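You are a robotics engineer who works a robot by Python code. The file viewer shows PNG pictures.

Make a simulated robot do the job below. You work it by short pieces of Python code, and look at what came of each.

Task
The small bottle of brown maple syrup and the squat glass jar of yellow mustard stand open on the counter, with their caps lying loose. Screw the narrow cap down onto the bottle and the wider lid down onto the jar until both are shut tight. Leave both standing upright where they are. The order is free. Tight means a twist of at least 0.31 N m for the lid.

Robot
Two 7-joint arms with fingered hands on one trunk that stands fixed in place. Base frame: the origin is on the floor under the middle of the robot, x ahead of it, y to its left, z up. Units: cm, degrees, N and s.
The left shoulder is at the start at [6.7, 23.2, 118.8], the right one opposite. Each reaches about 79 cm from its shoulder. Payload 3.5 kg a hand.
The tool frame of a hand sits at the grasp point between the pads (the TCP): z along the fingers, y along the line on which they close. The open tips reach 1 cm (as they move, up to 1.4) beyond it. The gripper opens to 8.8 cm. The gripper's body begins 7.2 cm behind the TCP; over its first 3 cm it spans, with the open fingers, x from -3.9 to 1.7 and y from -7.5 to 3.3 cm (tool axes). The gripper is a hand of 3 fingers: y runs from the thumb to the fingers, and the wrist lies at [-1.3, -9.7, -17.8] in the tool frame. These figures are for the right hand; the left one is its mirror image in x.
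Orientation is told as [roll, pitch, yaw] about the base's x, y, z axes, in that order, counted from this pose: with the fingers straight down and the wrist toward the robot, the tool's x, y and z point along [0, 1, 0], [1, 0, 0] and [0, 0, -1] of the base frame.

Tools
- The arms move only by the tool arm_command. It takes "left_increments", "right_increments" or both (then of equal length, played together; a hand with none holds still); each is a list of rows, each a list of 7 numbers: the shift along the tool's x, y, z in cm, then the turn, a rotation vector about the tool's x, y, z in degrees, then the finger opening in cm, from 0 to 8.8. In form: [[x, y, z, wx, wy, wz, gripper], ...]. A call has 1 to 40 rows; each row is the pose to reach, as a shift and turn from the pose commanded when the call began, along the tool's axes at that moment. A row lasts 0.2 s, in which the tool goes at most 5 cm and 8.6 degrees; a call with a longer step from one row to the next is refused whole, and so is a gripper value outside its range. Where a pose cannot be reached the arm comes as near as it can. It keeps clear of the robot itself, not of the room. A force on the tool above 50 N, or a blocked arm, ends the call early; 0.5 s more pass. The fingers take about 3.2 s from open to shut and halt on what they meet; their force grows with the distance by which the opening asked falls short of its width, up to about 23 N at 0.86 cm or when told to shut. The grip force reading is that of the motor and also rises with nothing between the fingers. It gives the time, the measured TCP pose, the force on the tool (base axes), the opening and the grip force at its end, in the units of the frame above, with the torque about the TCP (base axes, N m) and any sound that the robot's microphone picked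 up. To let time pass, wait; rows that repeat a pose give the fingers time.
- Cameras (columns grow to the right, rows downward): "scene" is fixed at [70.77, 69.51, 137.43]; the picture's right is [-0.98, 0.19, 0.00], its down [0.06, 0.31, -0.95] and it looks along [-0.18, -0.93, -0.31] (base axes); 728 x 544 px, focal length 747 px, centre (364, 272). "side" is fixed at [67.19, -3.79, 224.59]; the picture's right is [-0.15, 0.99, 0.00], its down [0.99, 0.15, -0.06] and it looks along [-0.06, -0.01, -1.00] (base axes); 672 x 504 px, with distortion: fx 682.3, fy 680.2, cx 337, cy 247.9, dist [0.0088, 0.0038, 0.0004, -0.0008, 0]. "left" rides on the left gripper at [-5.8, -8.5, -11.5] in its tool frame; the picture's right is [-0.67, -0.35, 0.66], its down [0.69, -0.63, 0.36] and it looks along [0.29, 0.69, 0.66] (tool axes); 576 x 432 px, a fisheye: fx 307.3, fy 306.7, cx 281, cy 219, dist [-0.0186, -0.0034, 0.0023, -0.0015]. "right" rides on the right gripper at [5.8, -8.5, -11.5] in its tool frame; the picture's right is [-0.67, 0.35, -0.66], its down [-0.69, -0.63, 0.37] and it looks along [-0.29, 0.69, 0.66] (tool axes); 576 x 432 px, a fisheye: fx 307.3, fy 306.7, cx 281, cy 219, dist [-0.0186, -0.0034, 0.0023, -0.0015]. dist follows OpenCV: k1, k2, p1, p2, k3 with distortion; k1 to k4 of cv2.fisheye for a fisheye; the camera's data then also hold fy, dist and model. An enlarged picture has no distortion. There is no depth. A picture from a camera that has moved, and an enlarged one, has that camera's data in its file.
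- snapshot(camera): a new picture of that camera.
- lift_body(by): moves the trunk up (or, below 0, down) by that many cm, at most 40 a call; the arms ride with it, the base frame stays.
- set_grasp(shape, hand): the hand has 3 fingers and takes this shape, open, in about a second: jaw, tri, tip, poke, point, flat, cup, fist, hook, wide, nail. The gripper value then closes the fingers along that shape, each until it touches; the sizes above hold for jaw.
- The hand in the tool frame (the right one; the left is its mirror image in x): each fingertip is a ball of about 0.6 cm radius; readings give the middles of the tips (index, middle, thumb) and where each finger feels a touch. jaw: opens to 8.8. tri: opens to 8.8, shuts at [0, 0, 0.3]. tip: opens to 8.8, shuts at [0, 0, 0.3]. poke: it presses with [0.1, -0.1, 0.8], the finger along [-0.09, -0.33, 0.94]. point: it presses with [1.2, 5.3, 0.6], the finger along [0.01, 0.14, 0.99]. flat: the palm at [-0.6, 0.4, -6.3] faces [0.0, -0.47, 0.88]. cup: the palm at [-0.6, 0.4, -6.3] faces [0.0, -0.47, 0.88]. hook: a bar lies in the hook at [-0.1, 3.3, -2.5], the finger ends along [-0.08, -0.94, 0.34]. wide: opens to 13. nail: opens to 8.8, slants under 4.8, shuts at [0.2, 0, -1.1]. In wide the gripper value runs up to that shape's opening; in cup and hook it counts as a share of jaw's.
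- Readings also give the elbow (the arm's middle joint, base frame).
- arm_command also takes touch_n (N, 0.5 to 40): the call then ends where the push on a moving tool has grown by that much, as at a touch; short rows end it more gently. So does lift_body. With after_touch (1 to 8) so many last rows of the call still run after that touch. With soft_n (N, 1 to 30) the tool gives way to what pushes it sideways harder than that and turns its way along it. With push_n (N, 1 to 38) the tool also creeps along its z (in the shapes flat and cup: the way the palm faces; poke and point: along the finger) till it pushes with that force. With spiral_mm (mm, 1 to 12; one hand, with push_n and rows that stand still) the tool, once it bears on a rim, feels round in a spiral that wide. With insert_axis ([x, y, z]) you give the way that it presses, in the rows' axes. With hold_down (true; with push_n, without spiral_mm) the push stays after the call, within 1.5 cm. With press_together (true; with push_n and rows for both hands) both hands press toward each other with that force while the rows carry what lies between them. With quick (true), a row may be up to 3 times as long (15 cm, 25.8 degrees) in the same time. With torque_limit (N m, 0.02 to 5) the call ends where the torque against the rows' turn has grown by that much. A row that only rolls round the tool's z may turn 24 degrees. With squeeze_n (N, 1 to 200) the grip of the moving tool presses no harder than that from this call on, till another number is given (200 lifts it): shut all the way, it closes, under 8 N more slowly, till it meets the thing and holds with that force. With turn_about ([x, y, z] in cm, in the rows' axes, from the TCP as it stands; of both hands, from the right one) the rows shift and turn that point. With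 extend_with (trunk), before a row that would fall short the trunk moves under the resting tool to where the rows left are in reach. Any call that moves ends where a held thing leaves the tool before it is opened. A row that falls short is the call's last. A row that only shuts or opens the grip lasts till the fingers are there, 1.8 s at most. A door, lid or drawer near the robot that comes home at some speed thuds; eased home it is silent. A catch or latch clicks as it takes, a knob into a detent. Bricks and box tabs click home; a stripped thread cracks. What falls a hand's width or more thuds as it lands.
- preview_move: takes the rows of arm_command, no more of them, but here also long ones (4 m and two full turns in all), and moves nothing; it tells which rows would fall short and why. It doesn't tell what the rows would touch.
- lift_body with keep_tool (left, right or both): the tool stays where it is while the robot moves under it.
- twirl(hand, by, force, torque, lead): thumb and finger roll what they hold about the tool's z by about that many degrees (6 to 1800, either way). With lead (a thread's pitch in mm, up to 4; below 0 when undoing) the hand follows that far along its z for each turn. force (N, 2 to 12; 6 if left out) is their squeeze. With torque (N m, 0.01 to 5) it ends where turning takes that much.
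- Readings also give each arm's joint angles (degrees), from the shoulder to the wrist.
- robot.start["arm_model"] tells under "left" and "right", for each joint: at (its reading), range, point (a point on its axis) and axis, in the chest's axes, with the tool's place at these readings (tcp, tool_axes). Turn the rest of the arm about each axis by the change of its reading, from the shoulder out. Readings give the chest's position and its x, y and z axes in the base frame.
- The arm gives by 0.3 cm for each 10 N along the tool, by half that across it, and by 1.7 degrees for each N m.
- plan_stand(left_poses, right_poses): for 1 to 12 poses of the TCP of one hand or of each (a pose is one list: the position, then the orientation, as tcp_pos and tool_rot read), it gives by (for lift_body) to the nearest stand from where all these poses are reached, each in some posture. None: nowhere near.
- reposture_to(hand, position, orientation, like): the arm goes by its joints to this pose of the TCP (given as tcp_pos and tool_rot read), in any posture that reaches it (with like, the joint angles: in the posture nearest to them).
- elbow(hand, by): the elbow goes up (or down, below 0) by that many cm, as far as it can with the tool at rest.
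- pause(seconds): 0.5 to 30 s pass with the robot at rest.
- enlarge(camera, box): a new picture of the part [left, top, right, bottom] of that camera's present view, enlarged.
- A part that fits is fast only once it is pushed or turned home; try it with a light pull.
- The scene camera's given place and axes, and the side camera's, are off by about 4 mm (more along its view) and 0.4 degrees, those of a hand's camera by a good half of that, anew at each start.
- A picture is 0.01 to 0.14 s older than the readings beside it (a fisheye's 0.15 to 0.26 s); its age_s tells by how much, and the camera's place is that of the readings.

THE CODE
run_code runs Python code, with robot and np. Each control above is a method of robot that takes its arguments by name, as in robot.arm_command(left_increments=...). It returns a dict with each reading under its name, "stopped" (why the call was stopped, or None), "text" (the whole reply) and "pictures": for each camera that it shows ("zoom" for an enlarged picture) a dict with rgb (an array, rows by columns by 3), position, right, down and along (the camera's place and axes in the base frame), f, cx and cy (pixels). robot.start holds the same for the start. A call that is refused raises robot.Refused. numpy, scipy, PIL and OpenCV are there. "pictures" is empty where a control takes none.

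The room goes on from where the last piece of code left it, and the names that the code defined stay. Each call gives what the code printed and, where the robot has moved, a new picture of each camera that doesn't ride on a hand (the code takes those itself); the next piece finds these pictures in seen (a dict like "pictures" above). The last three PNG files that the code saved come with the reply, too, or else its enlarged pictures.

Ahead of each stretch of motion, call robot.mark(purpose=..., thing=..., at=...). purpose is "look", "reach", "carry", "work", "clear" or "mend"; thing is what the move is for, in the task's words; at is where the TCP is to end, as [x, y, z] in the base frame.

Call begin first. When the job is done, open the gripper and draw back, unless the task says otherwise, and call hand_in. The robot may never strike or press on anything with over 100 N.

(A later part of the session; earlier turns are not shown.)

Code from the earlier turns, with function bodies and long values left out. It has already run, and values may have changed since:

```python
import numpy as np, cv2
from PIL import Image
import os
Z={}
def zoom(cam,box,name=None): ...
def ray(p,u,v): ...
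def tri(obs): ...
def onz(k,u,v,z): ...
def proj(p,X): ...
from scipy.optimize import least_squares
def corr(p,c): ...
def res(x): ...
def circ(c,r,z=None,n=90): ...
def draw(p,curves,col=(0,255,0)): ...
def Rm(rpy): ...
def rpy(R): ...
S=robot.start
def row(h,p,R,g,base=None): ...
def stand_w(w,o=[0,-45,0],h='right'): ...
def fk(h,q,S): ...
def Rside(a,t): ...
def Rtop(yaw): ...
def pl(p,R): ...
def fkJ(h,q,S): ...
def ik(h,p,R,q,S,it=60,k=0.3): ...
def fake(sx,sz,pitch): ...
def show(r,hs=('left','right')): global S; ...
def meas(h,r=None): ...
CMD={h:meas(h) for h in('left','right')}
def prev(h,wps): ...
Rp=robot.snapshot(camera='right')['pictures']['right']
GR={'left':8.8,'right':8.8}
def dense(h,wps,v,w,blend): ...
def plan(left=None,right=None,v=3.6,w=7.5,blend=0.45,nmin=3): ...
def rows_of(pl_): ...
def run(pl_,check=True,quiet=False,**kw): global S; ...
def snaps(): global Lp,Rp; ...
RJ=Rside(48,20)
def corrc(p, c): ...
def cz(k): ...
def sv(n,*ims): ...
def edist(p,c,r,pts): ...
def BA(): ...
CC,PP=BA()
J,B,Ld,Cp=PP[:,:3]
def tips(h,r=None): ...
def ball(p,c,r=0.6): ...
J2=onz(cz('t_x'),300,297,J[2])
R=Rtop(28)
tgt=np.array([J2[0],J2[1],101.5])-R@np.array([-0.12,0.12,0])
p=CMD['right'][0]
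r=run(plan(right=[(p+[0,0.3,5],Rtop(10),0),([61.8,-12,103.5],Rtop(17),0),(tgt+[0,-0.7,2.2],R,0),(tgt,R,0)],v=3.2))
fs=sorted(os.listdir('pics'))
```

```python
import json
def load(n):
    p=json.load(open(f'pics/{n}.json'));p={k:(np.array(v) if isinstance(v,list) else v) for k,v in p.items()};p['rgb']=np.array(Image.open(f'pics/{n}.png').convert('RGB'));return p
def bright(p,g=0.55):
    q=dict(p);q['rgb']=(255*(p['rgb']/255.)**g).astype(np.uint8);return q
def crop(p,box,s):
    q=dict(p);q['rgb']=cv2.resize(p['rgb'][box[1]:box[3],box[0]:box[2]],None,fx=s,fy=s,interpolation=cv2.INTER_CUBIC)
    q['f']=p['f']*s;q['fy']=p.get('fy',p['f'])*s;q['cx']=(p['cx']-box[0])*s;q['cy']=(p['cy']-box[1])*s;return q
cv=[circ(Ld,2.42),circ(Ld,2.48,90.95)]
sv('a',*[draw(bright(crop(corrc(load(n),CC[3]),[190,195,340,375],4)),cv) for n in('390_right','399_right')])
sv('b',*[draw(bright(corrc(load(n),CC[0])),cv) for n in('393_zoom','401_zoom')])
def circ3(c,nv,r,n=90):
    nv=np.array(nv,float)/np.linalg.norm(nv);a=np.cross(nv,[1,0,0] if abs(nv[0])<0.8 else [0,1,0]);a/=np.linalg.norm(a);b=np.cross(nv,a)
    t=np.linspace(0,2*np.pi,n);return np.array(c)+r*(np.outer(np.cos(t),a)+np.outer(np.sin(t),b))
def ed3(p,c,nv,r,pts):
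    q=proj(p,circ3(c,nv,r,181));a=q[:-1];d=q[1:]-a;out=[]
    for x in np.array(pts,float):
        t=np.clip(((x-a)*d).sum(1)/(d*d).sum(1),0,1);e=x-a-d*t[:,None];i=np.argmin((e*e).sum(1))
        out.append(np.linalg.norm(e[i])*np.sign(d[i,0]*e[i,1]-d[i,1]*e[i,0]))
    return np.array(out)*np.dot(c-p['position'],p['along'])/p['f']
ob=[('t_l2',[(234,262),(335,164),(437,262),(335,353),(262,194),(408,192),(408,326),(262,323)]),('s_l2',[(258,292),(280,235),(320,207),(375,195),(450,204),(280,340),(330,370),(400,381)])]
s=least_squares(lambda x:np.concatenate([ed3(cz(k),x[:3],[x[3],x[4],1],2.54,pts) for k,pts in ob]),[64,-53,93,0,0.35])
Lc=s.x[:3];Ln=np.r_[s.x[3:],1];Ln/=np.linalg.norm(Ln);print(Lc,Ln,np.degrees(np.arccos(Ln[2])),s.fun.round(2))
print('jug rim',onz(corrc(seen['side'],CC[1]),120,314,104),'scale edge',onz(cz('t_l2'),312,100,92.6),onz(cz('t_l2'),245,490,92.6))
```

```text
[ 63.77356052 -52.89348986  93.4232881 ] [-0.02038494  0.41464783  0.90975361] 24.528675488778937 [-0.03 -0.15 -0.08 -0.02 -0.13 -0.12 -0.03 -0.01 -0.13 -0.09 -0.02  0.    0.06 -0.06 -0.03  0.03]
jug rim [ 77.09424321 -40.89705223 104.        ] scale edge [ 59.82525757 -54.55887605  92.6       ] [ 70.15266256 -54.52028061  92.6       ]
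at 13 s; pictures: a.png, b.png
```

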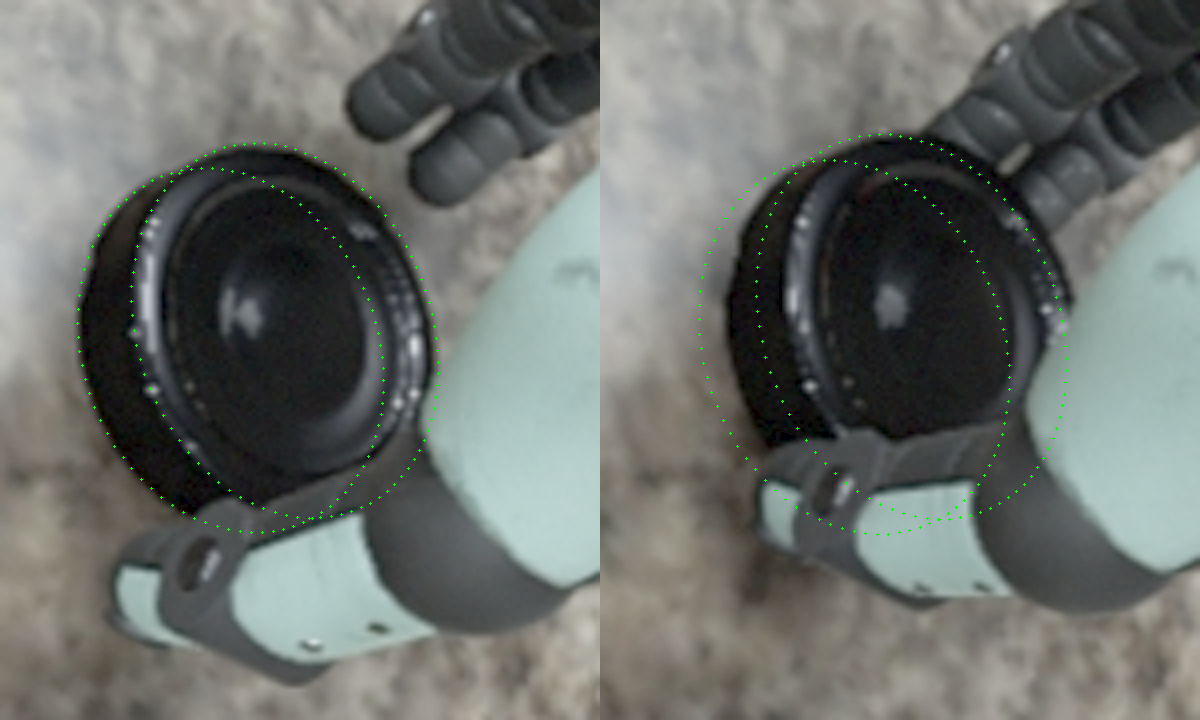

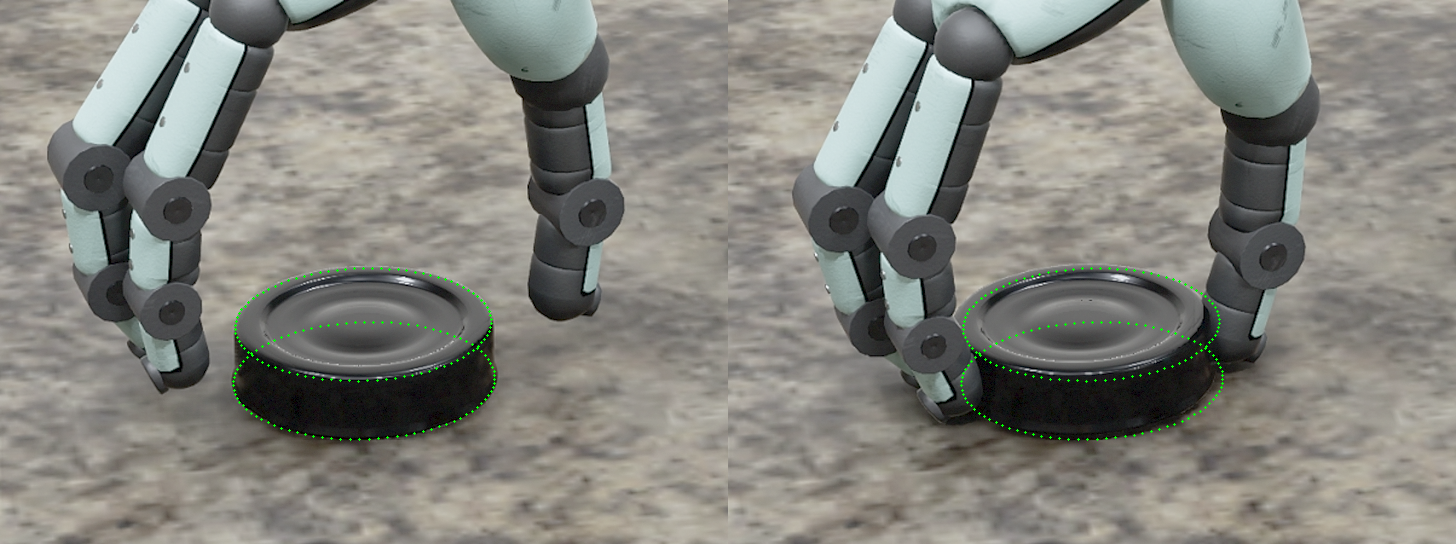

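```python
def Rz_y(z,y):
    z=np.array(z,float);z/=np.linalg.norm(z);y=np.array(y,float);y=y-z*(y@z);y/=np.linalg.norm(y);return np.c_[np.cross(y,z),y,z]
def az(d): return np.array([np.cos(np.radians(d)),np.sin(np.radians(d)),0])
GR['right']=1.5
for yaw in (-20,-30,-38,-45):
    R=Rz_y(-Ln,az(yaw));g=Lc-Ln*0.25
    q,e,pts=ik('right',g,R,S['right_joint angles'],S);print(yaw,q.round(),round(e,2),pts[3].round(),pts[5].round())
    prev('right',[([58,-35,103],Rtop(-15)),(g+Ln*4,R),(g,R),(g+Ln*4,R)])
def RsideR(a,t):
    M=np.diag([1,-1,1.]);return M@Rside(a,t)@np.diag([-1,1,1.])
H=np.array([60,-13,102.])
for a in (75,90):
    RL=Rside(a,25);RR=Rz_y(-RL[:,2],RL[:,0])
    q=S['right_joint angles']
    for p,R in (([58,-35,104],Rtop(-15)),([58,-25,104],RsideR(80,20)),(H,RR),([60,-8,100],RsideR(60,15)),([64,2.7,94.3],RsideR(48,20))):
        q,e,pts=ik('right',np.array(p),R,q,S);print('R',p,q.round(),round(e,1),pts[3].round(),pts[5].round())
    q=S['left_joint angles']
    for p,R in ((H,RL),([64,2.7,104],Rtop(0)),([64,2.7,100],Rtop(35)),([64,2.7,100],Rtop(-30)),([64,2.7,100],Rtop(-85)),([62,-5,92],Rtop(-15)),([60,-7,108],Rtop(20)),([60,-7,108],Rtop(-85))):
        q,e,pts=ik('left',np.array(p),R,q,S);print('L',p,q.round(),round(e,1),pts[3].round(),pts[5].round())
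```

```text
-20 [ 115.   86. -114.   84. -137.   60. -145.] 0.0 [ 26. -48. 116.] [ 54. -44. 108.]
every row is in reach
right fingertips at the last pose, as now bent (base frame): [[64.6, -51.4, 96.4], [64.4, -52.7, 97.0], [62.9, -51.4, 96.4]]
-30 [ 115.   84. -115.   85. -144.   66. -135.] 0.0 [ 27. -47. 116.] [ 54. -43. 108.]
every row is in reach
right fingertips at the last pose, as now bent (base frame): [[64.6, -51.5, 96.5], [64.2, -52.8, 97.1], [63.0, -51.3, 96.3]]
-38 [ 116.   82. -117.   85. -147.   72. -127.] 0.0 [ 28. -47. 116.] [ 55. -42. 107.]
every row is in reach
right fingertips at the last pose, as now bent (base frame): [[64.6, -51.7, 96.6], [64.1, -52.9, 97.1], [63.0, -51.2, 96.3]]
-45 [ 118.   80. -120.   84. -149.   76. -121.] 0.0 [ 29. -46. 117.] [ 55. -41. 107.]
every row is in reach
right fingertips at the last pose, as now bent (base frame): [[64.6, -51.8, 96.6], [63.9, -52.9, 97.1], [63.1, -51.1, 96.3]]
R [58, -35, 104] [ 127.   91.  -98.  103. -120.   83. -149.] 0.0 [ 24. -48. 119.] [ 48. -34. 122.]
R [58, -25, 104] [  44.   89.  -21.  108.  -70.   27. -134.] 0.0 [ 20. -53. 106.] [ 45. -40. 109.]
R [ 60. -13. 102.] [  79.   53.  -48.   59.  -61.  105. -117.] 0.0 [ 36. -40. 101.] [ 64. -33. 103.]
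R [60, -8, 100] [  75.   67.  -57.  127. -162.   65.  -38.] 10.4 [ 32. -45. 103.] [ 42. -18. 104.]
R [64, 2.7, 94.3] [ 146.   14. -145.  105. -162.   64.   44.] 4.1 [ 34. -13. 124.] [45. -2. 99.]
L [ 60. -13. 102.] [ 68.   4. -23.  99.  37. -85. 119.] 0.0 [35. 18. 89.] [ 46.   1. 108.]
L [64, 2.7, 104] [ 109.   37.  -59.   77.   98. -111.   96.] 0.0 [ 41.  28. 113.] [ 54.   4. 122.]
L [64, 2.7, 100] [ 126.   31.  -92.   68.  116. -109.  133.] 0.0 [ 39.  22. 119.] [ 55.  -2. 118.]
L [64, 2.7, 100] [106.  44. -65.  80. 101. -83.  56.] 0.0 [ 40.  32. 112.] [ 56.   9. 118.]
L [64, 2.7, 100] [  97.   26.  -29.   51.  121. -113.   -7.] 0.0 [ 41.  25. 106.] [ 64.  12. 118.]
L [62, -5, 92] [ 95.  26. -57.  80.  80. -98.  85.] 0.0 [ 41.  24. 104.] [ 53.  -1. 110.]
L [60, -7, 108] [ 132.   20.  -81.   59.  118. -116.  122.] 0.0 [ 37.  16. 121.] [ 50.  -9. 126.]
L [60, -7, 108] [ 110.   16.  -28.   45.  119. -115.    4.] 0.0 [ 41.  18. 111.] [ 60.   3. 126.]
R [58, -35, 104] [ 127.   91.  -98.  103. -120.   83. -149.] 0.0 [ 24. -48. 119.] [ 48. -34. 122.]
R [58, -25, 104] [  44.   89.  -21.  108.  -70.   27. -134.] 0.0 [ 20. -53. 106.] [ 45. -40. 109.]
R [ 60. -13. 102.] [ 69.  61. -41.  79. -54.  77. -96.] 0.0 [ 32. -44. 100.] [ 59. -33. 103.]
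R [60, -8, 100] [  77.   67.  -59.  127. -162.   65.  -37.] 10.5 [ 32. -45. 104.] [ 42. -18. 104.]
R [64, 2.7, 94.3] [ 146.   14. -145.  105. -162.   64.   44.] 4.1 [ 34. -13. 124.] [45. -2. 99.]
L [ 60. -13. 102.] [ 75.  20. -32.  94.  58. -66. 109.] 0.0 [38. 25. 93.] [ 50.   4. 108.]
L [64, 2.7, 104] [ 112.   39.  -64.   77.  100. -106.   95.] 0.0 [ 40.  28. 114.] [ 54.   4. 122.]
L [64, 2.7, 100] [ 126.   31.  -93.   68.  116. -109.  133.] 0.0 [ 39.  22. 119.] [ 55.  -2. 118.]
L [64, 2.7, 100] [106.  44. -65.  80. 101. -83.  56.] 0.0 [ 40.  32. 112.] [ 56.   9. 118.]
L [64, 2.7, 100] [  97.   26.  -29.   51.  121. -113.   -7.] 0.0 [ 41.  25. 106.] [ 64.  12. 118.]
L [62, -5, 92] [ 95.  26. -57.  80.  80. -98.  85.] 0.0 [ 41.  24. 104.] [ 53.  -1. 110.]
L [60, -7, 108] [ 132.   20.  -81.   59.  118. -116.  122.] 0.0 [ 37.  16. 121.] [ 50.  -9. 126.]
L [60, -7, 108] [ 110.   16.  -28.   45.  119. -115.    4.] 0.0 [ 41.  18. 111.] [ 60.   3. 126.]
at 13 s; pictures: scene, side
```

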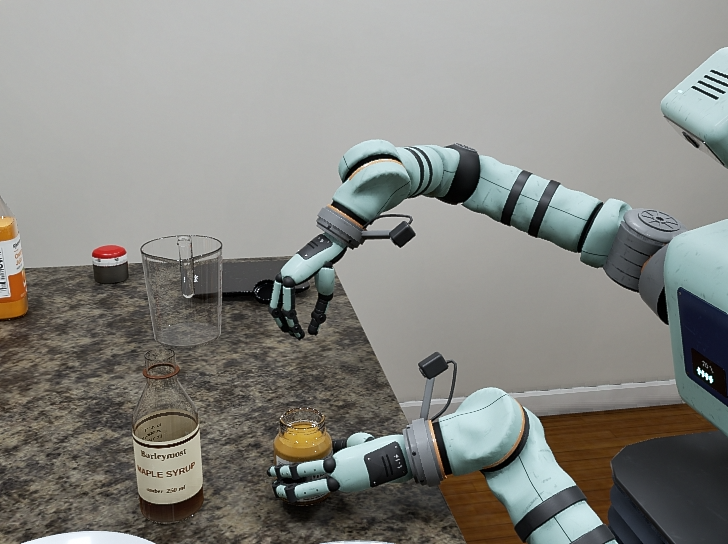

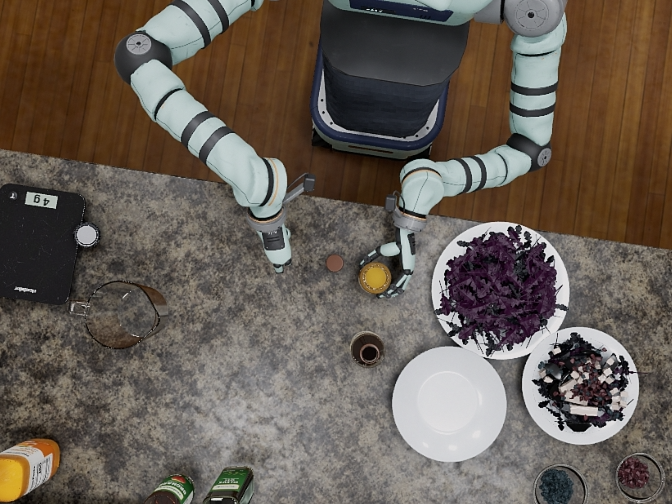

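```python
for nm,p in (('jar',[64,2.7,94.5]),('bot',[77.2,3.4,98.5]),('near',[61,-8,98.5])):
    for t in (15,30):
        q=np.array([70,50,-40,70,-70,50,-100.])
        for a in (115,100,85,75,65,55):
            q,e,pts=ik('right',np.array(p),RsideR(a,t),q,S,it=100);print(nm,t,a,q.round(),round(e,1),pts[3].round(),pts[5].round())
```

```text
jar 15 115 [  70.   27.  -27.   64.  -89.   63. -170.] 2.5 [ 37. -30.  92.] [ 63. -17.  98.]
jar 15 100 [  70.   40.  -45.   83.  -88.   30. -142.] 0.0 [ 36. -35.  94.] [ 57. -16.  98.]
jar 15 85 [  62.   35.  -36.   95. -144.   36.  -97.] 0.0 [ 34. -34.  90.] [ 53. -14.  98.]
jar 15 75 [  57.   28.  -31.  101. -162.   49.  -89.] 2.9 [ 33. -32.  87.] [ 50. -12.  98.]
jar 15 65 [  97.   49.  -87.  110. -162.   62.  -15.] 14.9 [ 39. -35. 107.] [46. -9. 99.]
jar 15 55 [ 147.   10. -145.  107. -162.   67.   59.] 9.0 [ 34. -11. 124.] [42. -2. 98.]
jar 30 115 [  78.   36.  -42.   69.  -89.   57. -170.] 0.3 [ 39. -32.  97.] [ 62. -16. 102.]
jar 30 100 [  89.   49.  -69.   85.  -90.   25. -127.] 0.0 [ 38. -36. 104.] [ 57. -15. 102.]
jar 30 85 [  82.   48.  -60.   96. -144.   39.  -82.] 0.0 [ 38. -37. 101.] [ 53. -12. 102.]
jar 30 75 [  85.   47.  -65.  101. -162.   51.  -63.] 0.7 [ 38. -36. 102.] [ 50. -10. 102.]
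jar 30 65 [ 115.   47. -104.  105. -162.   55.  -18.] 5.3 [ 39. -32. 115.] [ 48.  -8. 102.]
jar 30 55 [ 135.   34. -128.  105. -162.   59.    8.] 3.8 [ 38. -23. 122.] [ 47.  -5. 102.]
bot 15 115 [  94.   18.  -33.   17.  -71.   68. -169.] 12.4 [ 41. -21. 103.] [ 69. -17. 101.]
bot 15 100 [  96.   16.  -25.   13.  -80.   57. -170.] 8.5 [ 41. -20. 104.] [ 69. -16. 102.]
bot 15 85 [  86.   27.  -45.   48.  -87.   28. -145.] 0.0 [ 41. -26. 100.] [ 66. -13. 102.]
bot 15 75 [  88.   32.  -57.   60. -131.   20.  -84.] 0.0 [ 40. -28. 101.] [ 63. -11. 102.]
bot 15 65 [  84.   29.  -51.   66. -162.   34.  -62.] 1.7 [ 40. -28.  99.] [ 61.  -8. 102.]
bot 15 55 [ 123.   29. -124.   70. -162.   40.   22.] 6.7 [ 40. -22. 116.] [ 59.  -5. 102.]
bot 30 115 [  99.   20.  -44.   17.  -75.   66. -170.] 11.7 [ 41. -21. 105.] [ 70. -16. 105.]
bot 30 100 [ 101.   17.  -43.   13.  -80.   57. -170.] 6.7 [ 41. -19. 106.] [ 69. -14. 106.]
bot 30 85 [  98.   31.  -66.   47.  -87.   31. -135.] 0.0 [ 41. -26. 105.] [ 66. -12. 106.]
bot 30 75 [ 108.   35.  -90.   58. -110.   20.  -82.] 0.0 [ 41. -27. 110.] [ 64. -10. 106.]
bot 30 65 [ 112.   35.  -96.   63. -140.   30.  -47.] 0.0 [ 41. -26. 112.] [ 62.  -7. 106.]
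bot 30 55 [ 120.   31. -110.   66. -146.   38.  -27.] 0.0 [ 40. -23. 115.] [ 60.  -4. 106.]
near 15 115 [  62.   40.  -18.   78.  -89.   73. -170.] 1.7 [ 34. -37.  92.] [ 60. -28. 102.]
near 15 100 [  58.   51.  -27.   94.  -88.   44. -147.] 0.0 [ 32. -42.  94.] [ 54. -27. 102.]
near 15 85 [  60.   61.  -38.  108. -124.   28.  -94.] 0.0 [ 30. -45.  97.] [ 50. -25. 102.]
near 15 75 [  50.   47.  -23.  114. -152.   49.  -91.] 0.0 [ 29. -42.  90.] [ 47. -22. 102.]
near 15 65 [  54.   51.  -31.  120. -162.   58.  -69.] 5.3 [ 30. -42.  92.] [ 45. -20. 102.]
near 15 55 [ 107.   68.  -97.  130. -162.   73.  -12.] 15.8 [ 34. -42. 113.] [ 40. -16. 103.]
near 30 115 [  70.   49.  -31.   82.  -89.   69. -170.] 0.9 [ 35. -40.  97.] [ 59. -27. 106.]
near 30 100 [  74.   63.  -47.   97.  -88.   41. -141.] 0.0 [ 33. -44. 102.] [ 54. -25. 106.]
near 30 85 [  81.   70.  -60.  109. -125.   32.  -89.] 0.0 [ 32. -45. 106.] [ 50. -23. 106.]
near 30 75 [  74.   66.  -50.  114. -148.   49.  -76.] 0.0 [ 32. -45. 103.] [ 47. -21. 106.]
near 30 65 [  83.   67.  -62.  119. -162.   60.  -57.] 1.1 [ 33. -44. 106.] [ 45. -18. 106.]
near 30 55 [ 118.   66. -103.  122. -162.   65.  -24.] 5.1 [ 34. -40. 117.] [ 44. -15. 106.]
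at 13 s; pictures: none, as the robot has not moved
```

```python
RG=Rz_y(-Ln,az(-26));g=Lc-Ln*0.25
robot.mark(purpose='mend',thing='wider lid',at=[float(v) for v in g])
CMD['right']=meas('right')
P_=plan(right=[([59,-35,102],Rz_y([0,-0.18,-1],az(-14)),6.5),([62.5,-48.5,99.5],RG,6.7),(g+Ln*3,RG,6.7)],v=3.4)
r=run(P_);print(g+Ln*3)
snaps()
u,v=proj(Rp,Lc)[0];zoom('right',[u-60,v-60,u+60,v+60],'r_x');zoom('scene',[215,235,315,310],'s_x')
cv=[circ3(Lc,Ln,2.54),circ3(Lc-Ln*1.25,Ln,2.42)]
sv('a',draw(bright(cz('r_x')),cv),draw(bright(cz('s_x')),cv))
```

```text
t 16.9 stopped: None
  left [63.93, 2.44, 94.33] [-70.0, -0.1, 42.0] F [0.9, 0.8, 0.1] T [0.05, -0.02, 0.0] w 5.23 g 22.9 q [56.0, 25.6, -33.4, 110.8, 19.3, -85.3, 150.3] tips [[-0.39, 3.39, 0.55], [0.94, 3.31, 0.31], [-0.08, -3.06, 0.17]]
  right [63.63, -52.06, 95.82] [-22.0, -10.6, -21.7] F [-0.5, -0.5, -0.5] T [0.0, -0.02, -0.01] w 6.79 g 0.0 q [99.1, 87.9, -85.8, 86.7, -148.6, 77.0, -151.4] tips [[0.51, 3.94, 0.36], [-0.97, 3.86, 0.34], [-0.09, -3.96, 0.24]]
   left_touch : [[-0.52, 3.13, -1.09], [0.86, 2.97, 0.34], [-0.03, -2.72, -0.14]]
   right joints allow a turn about the tool's z of : [100.0, -20.0]
[ 63.71750193 -51.75320833  95.92511053]
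at 17 s; pictures: scene, side, r_x.png, s_x.png, a.png
```

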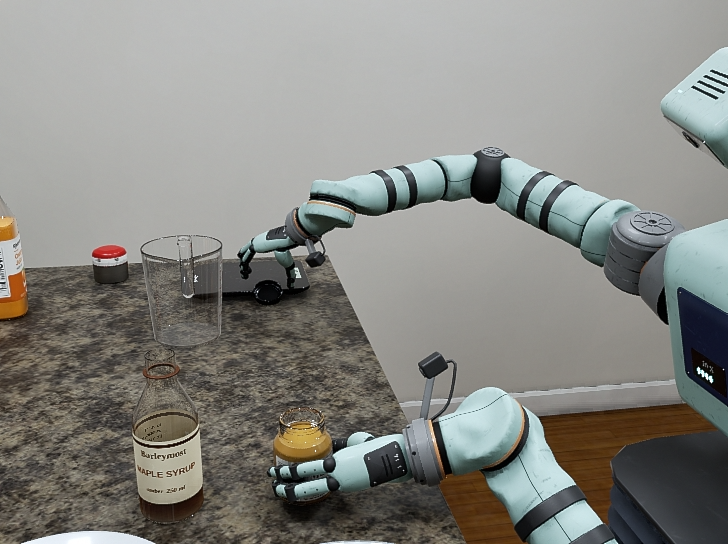

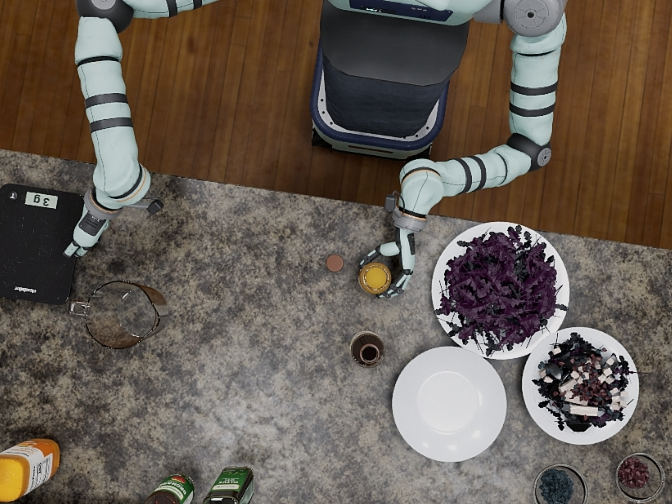

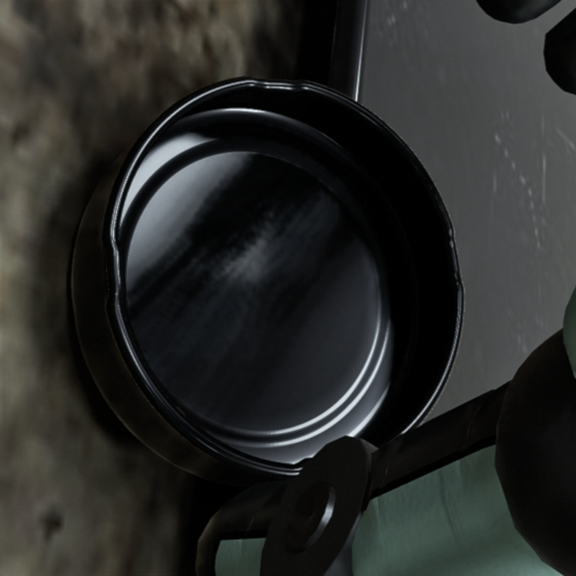

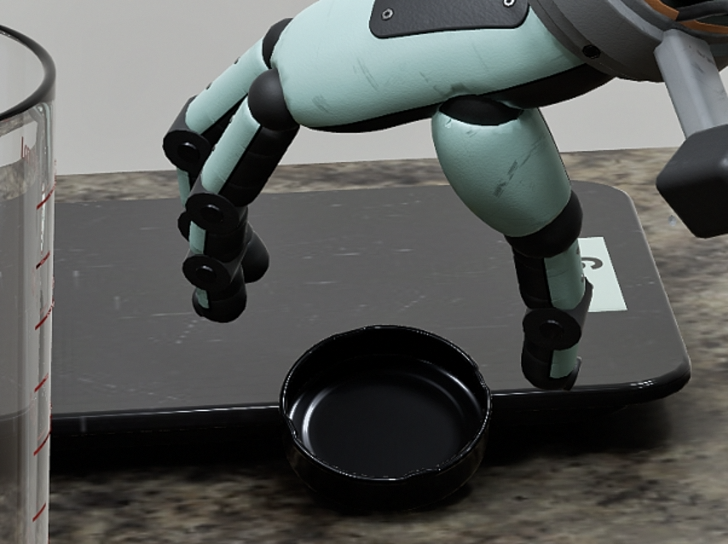

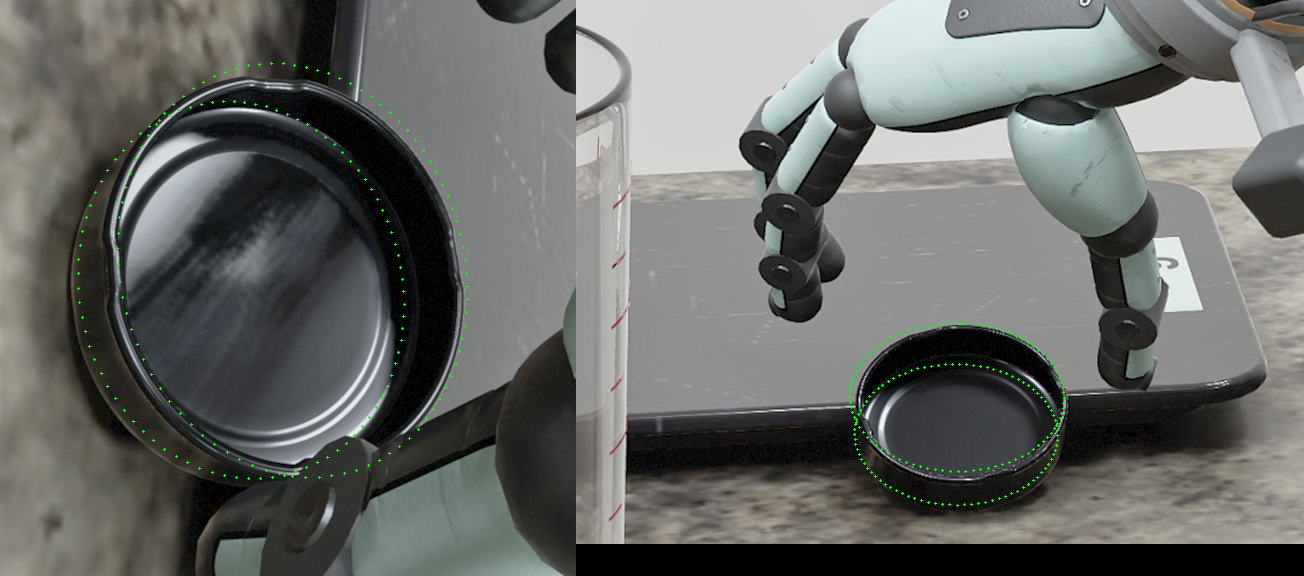

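```python
ob=[('t_l2',[(234,262),(335,164),(437,262),(335,353)],0.12),
('s_x',[(281,400),(492,402),(385,325),(385,481),(310,349),(463,349),(312,455),(462,456)],0.12),
('r_x',[(245,77),(175,103),(122,170),(104,240),(110,320),(150,400),(215,455),(280,473),(435,405),(464,300),(445,205),(400,137),(330,88)],0.04)]
s=least_squares(lambda x:np.r_[np.concatenate([ed3(cz(k),x[:3],[x[3],x[4],1],x[5],pts)/w for k,pts,w in ob]),(x[5]-2.52)/0.02],[64,-53,93,0,0.35,2.52])
Lc=s.x[:3];Ln=np.r_[s.x[3:5],1];Ln/=np.linalg.norm(Ln);print(Lc,Ln,s.x[5],np.degrees(np.arccos(Ln[2])),s.fun.round(1))
p,R=meas('right');print('in tool',R.T@(Lc-p),R.T@Ln)
print('cam in tool',R.T@(Z['r_x']['position']-p))
zoom('right',[200,180,340,320],'r_y');zoom('right',[190,300,290,400],'r_z')
sv('a',*[draw(bright(cz(k)),[circ3(c,c-Z[k]['position'],0.62,30) for c in tips('right')]+[circ3(Lc,Ln,s.x[5]),circ3(Lc-1.3*Ln,Ln,2.42)]) for k in('r_y','r_z')])
```

```text
[ 63.73098984 -52.93621395  93.25600709] [-0.00032852  0.48817334  0.87274663] 2.5079235321070708 29.22059848297622 [ 0.5 -1.3 -0.3  0.4 -0.8  0.8 -0.3 -0.2 -0.6  0.4 -1.1  0.2 -0.2  0.2 -0.3 -0.3  0.5  0.5  0.1 -1.2  0.3 -0.1  0.  -0.1  0.1 -0.6]
in tool [ 0.25267303 -0.06096953  2.69897176] [ 0.08662055 -0.01717744 -0.99609328]
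cam in tool [  5.95568958  -8.54681993 -11.39521964]
at 17 s; pictures: r_y.png, r_z.png, a.png
```

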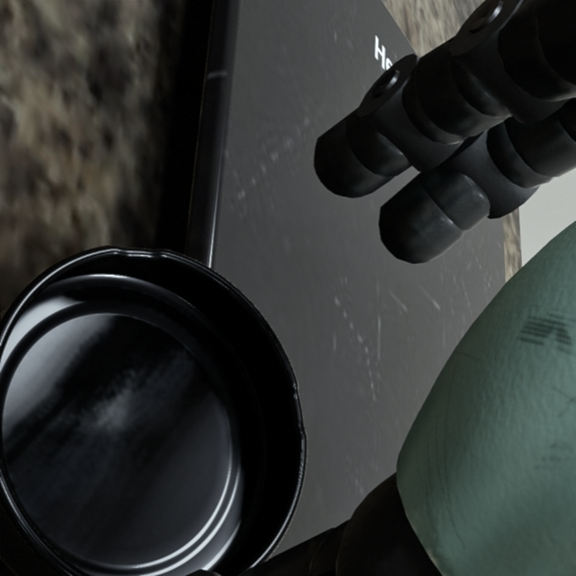

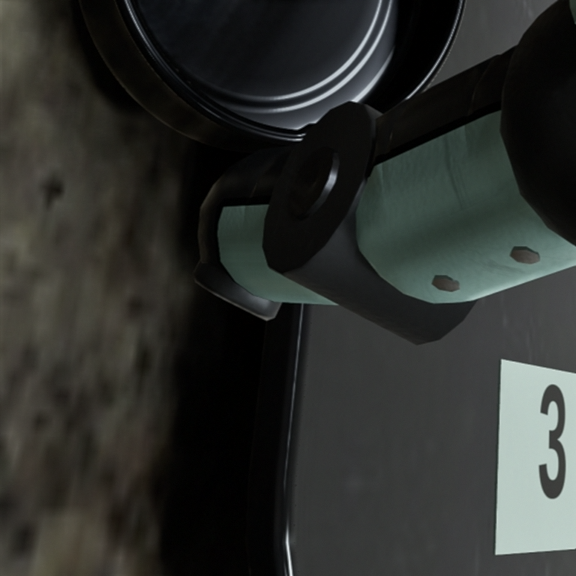

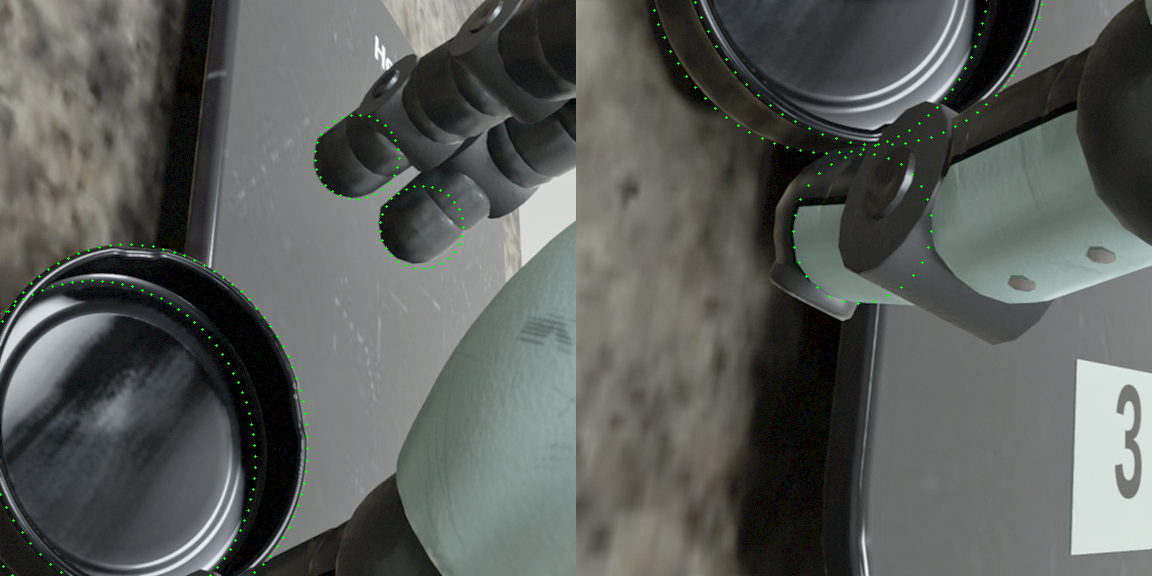

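```python
MNT={'right':np.array([5.8,-8.5,-11.5]),'left':np.array([-5.8,-8.5,-11.5])}
def picpose(h,p):
    R=meas(h)[1];return p['position']-R@MNT[h],R
CMD['right']=picpose('right',Z['r_x']);CMD['left']=(meas('left')[0],RJ)
RG=Rz_y(-Ln,az(-26));g=Lc-RG@np.array([-0.08,0,-0.17])
P_=plan(right=[(g+Ln*1.2,RG,6.4),(g,RG,6.4)],v=0.6)
P_['left']=[(CMD['left'][0],RJ,8.2)]*len(P_['right'])
r=run(P_,touch_n=3);print(g)
zoom('right',[185,205,325,345],'r_x')
sv('a',draw(bright(cz('r_x')),[circ3(Lc,Ln,2.51)]))
p,R=picpose('right',Z['r_x']);print('in tool',R.T@(Lc-p),R.T@Ln)
```

```text
t 18.7 stopped: None
  left [63.93, 2.43, 94.34] [-70.0, 0.0, 42.0] F [-0.1, 0.7, -0.7] T [-0.01, -0.05, -0.04] w 8.0 g 0.1 q [56.0, 25.5, -33.3, 110.8, 19.4, -85.3, 150.3] tips [[-0.56, 4.86, 0.34], [0.85, 4.62, 0.33], [0.0, -4.83, 0.23]]
  right [63.81, -52.94, 93.34] [-27.2, -11.4, -20.3] F [-0.8, 0.5, 0.4] T [0.01, -0.02, -0.01] w 6.58 g 0.0 q [96.8, 86.2, -87.9, 86.6, -154.1, 76.4, -149.3] tips [[0.43, 3.8, 0.4], [-1.04, 3.8, 0.32], [0.08, -3.73, 0.4]]
   left joints allow a turn about the tool's z of : [80.0, -60.0]
   right joints allow a turn about the tool's z of : [100.0, -20.0]
[ 63.76238059 -52.95495734  93.07171573]
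in tool [-0.0586703   0.04060106  0.1155698 ] [ 0.00073005  0.00617937 -0.99998064]
at 19 s; pictures: scene, side, r_x.png, a.png
```

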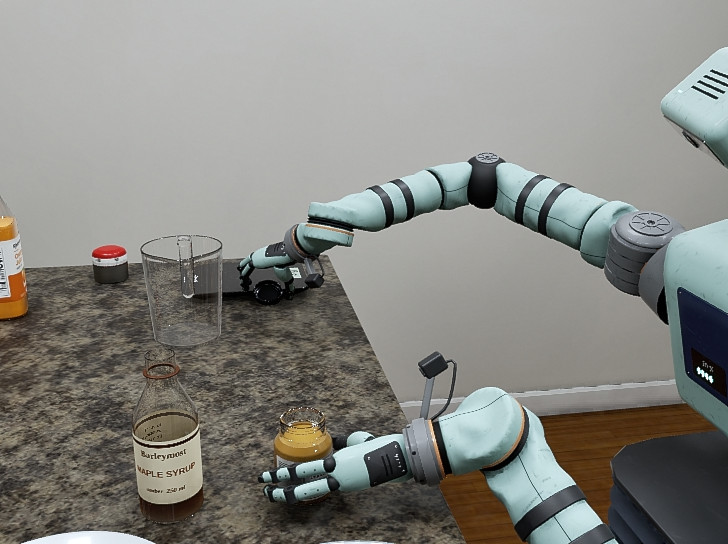

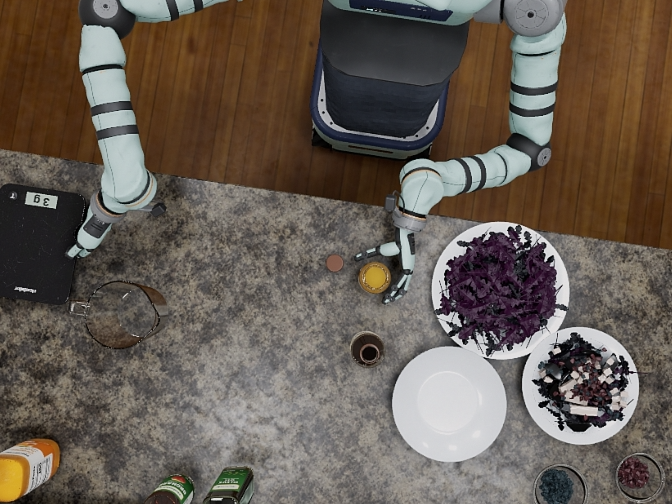

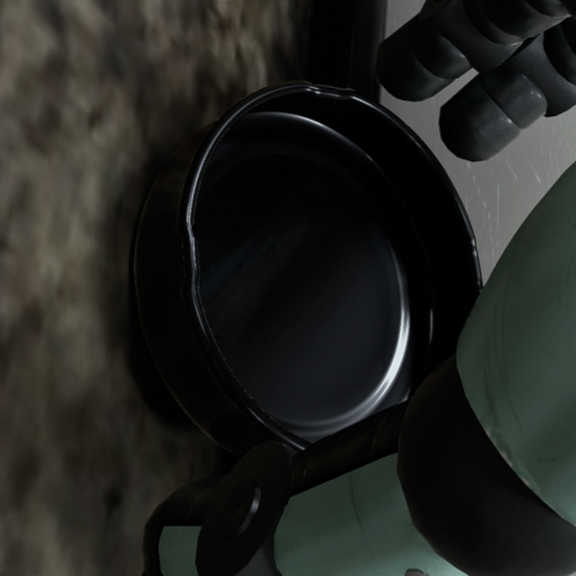

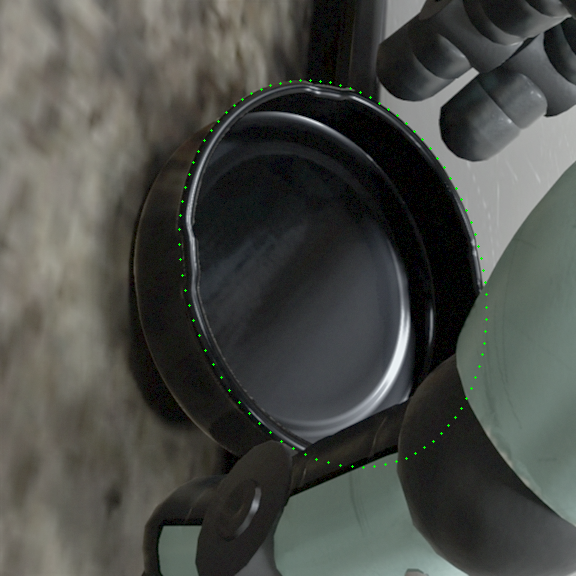

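```python
CMD['right']=picpose('right',Z['r_x']);p,R=CMD['right']
g=p+R@np.array([0.02,0,0.3])
r=run({'right':[(g,R,6.4),(g,R,6.0),(g,R,0)]},squeeze_n=3)
zoom('right',[185,205,325,345],'r_x');zoom('scene',[225,250,305,310],'s_x')
sv('a',draw(bright(cz('r_x')),[circ3(Lc,Ln,2.51)]),draw(bright(cz('s_x')),[circ3(Lc,Ln,2.51)]))
p,R=picpose('right',Z['r_x']);print('in tool',R.T@(Lc-p),R.T@Ln)
```

```text
t 21.0 stopped: None
  left [63.92, 2.44, 94.35] [-70.0, 0.0, 42.0] F [0.2, -0.1, -0.3] T [0.0, -0.01, 0.0] w 8.0 g 0.2 q [56.0, 25.5, -33.3, 110.8, 19.3, -85.3, 150.3] tips [[-0.58, 4.76, 0.3], [0.85, 4.62, 0.33], [0.0, -4.83, 0.23]]
  right [63.88, -53.14, 93.08] [-27.2, -11.4, -20.3] F [-0.7, 0.1, -0.4] T [0.01, 0.0, 0.02] w 4.61 g 3.1 q [96.4, 86.0, -87.9, 86.3, -154.1, 75.9, -149.0] tips [[0.55, 2.91, 0.44], [-1.06, 2.82, 0.36], [0.03, -3.01, 0.23]]
   left_mean force : [-0.14, 0.1, -0.09]
   right_mean force : [-0.12, 0.27, 0.35]
   right_touch : [[0.4, 2.5, 0.38], [-0.74, 2.28, 0.41], [-0.04, -2.51, 0.31]]
   right joints allow a turn about the tool's z of : [100.0, -20.0]
in tool [-0.0120525  -0.03109377 -0.26873039] [ 0.00073005  0.00617937 -0.99998064]
at 21 s; pictures: scene, side, r_x.png, s_x.png, a.png
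```

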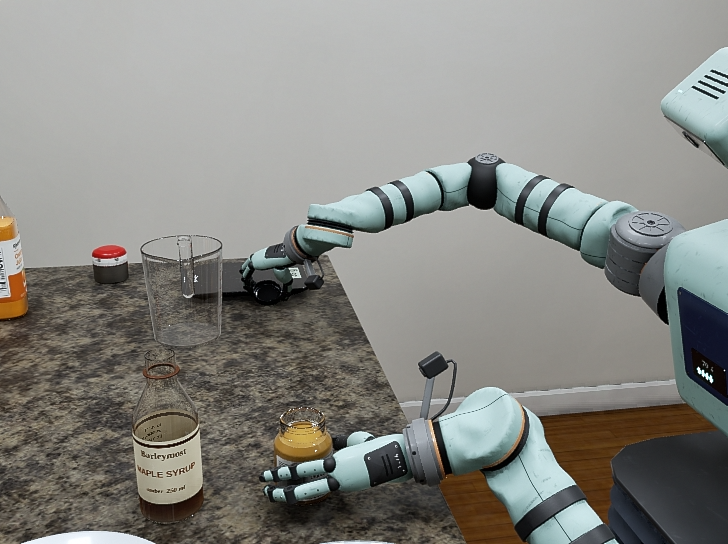

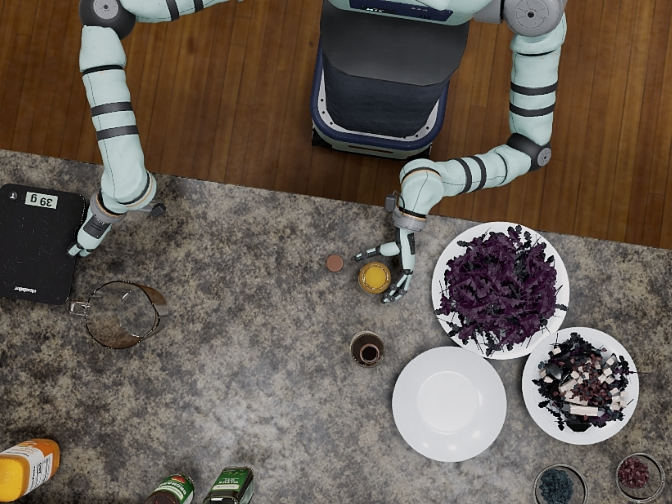

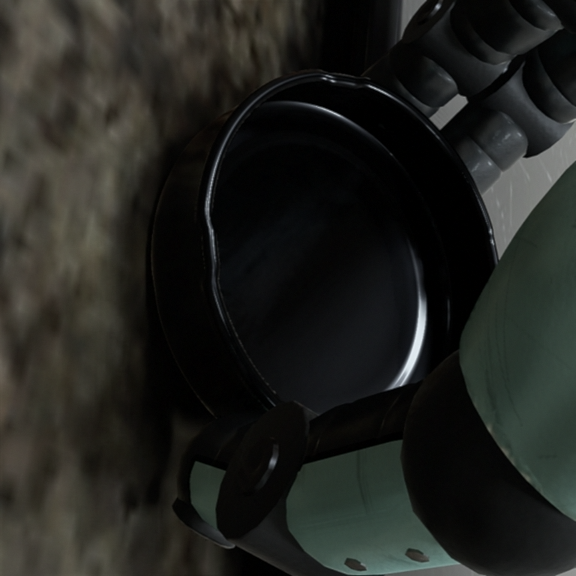

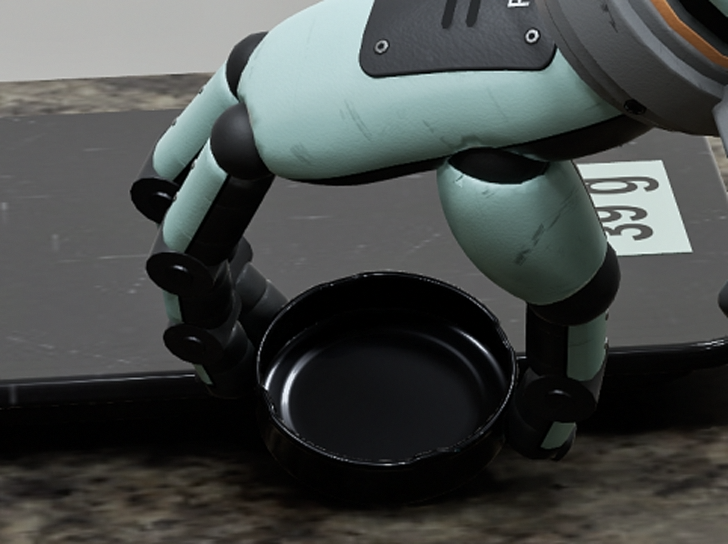

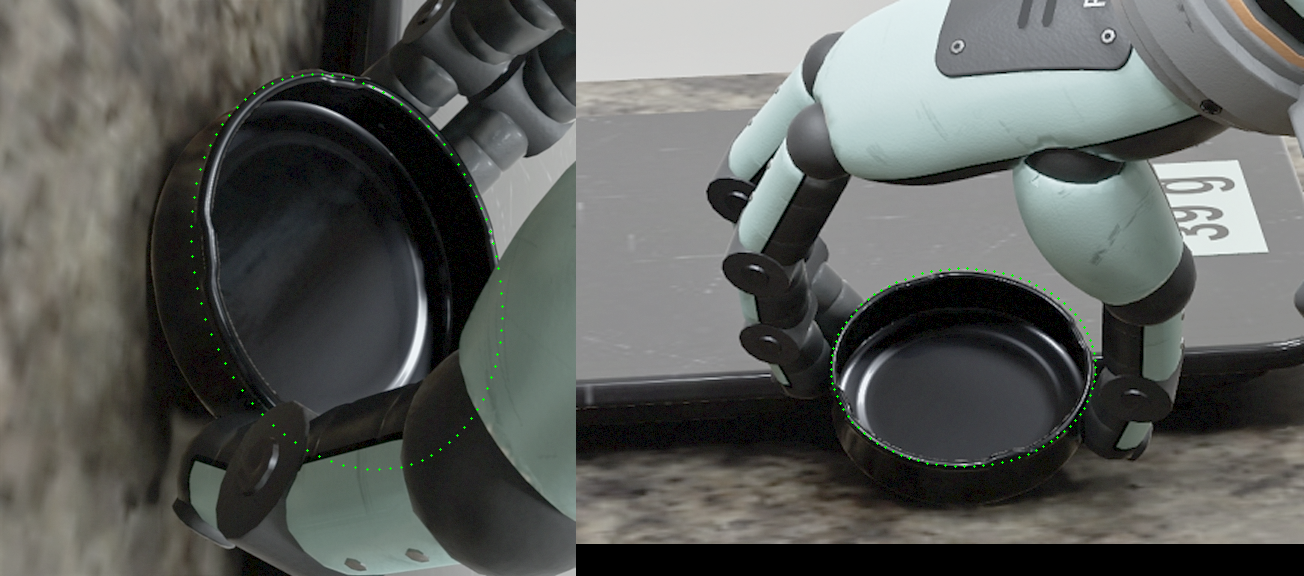

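```python
CMD['right']=picpose('right',Z['r_x']);CMD['left']=(meas('left')[0],RJ)
H=np.array([61,-16,101.]);RL=Rside(90,25);RR=Rz_y(-RL[:,2],RL[:,0])
p,R=CMD['right'];pL=CMD['left'][0]
wl=[(pL-RJ[:,2]*7+[0,0,2],RJ),([55,0,106],Rside(70,25)),(H-RL[:,2]*5,RL),(H-RL[:,2]*0.8,RL)]
wr=[(p+[0,2,3],R),([59,-32,101],RsideR(85,40)),(H,RR),(H,RR)]
print(robot.preview_move(left_increments=[row('left',a,b,6.8) for a,b in wl],right_increments=[row('right',a,b,0) for a,b in wr])['text'])
im0=Z['r_x']['rgb'].copy()
r=run(plan(right=[(p+[-0.3,2.2,2.2],R,0)],v=0.8))
zoom('right',[185,205,325,345],'r_x')
sv('a',bright({'rgb':im0})['rgb'],bright(Z['r_x'])['rgb'])
```

```text
every row is in reach
left fingertips at the last pose, as now bent (base frame): [[65.7, -15.7, 101.6], [65.7, -15.1, 100.4], [56.2, -15.4, 101.2]]
right fingertips at the last pose, as now bent (base frame): [[61.7, -14.3, 98.4], [60.2, -14.4, 98.6], [61.2, -16.9, 103.8]]
t 22.6 stopped: None
  left [63.93, 2.43, 94.34] [-70.0, 0.0, 42.0] F [-0.1, 0.1, 0.6] T [0.05, 0.01, 0.02] w 8.0 g 0.1 q [56.0, 25.5, -33.3, 110.8, 19.3, -85.3, 150.3] tips [[-0.58, 4.76, 0.3], [0.85, 4.62, 0.33], [0.0, -4.83, 0.23]]
  right [63.57, -50.86, 95.14] [-27.3, -11.4, -20.2] F [0.5, -0.1, -0.7] T [-0.01, 0.04, -0.03] w 4.66 g 3.0 q [100.0, 86.0, -87.9, 89.4, -155.1, 81.7, -151.0] tips [[0.55, 2.91, 0.44], [-0.97, 2.85, 0.28], [0.03, -3.01, 0.23]]
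   right_touch : [[0.39, 2.49, 0.4], [-0.82, 2.4, 0.31], [-0.04, -2.45, 0.3]]
   right joints allow a turn about the tool's z of : [100.0, -20.0]
at 23 s; pictures: scene, side, r_x.png, a.png
```

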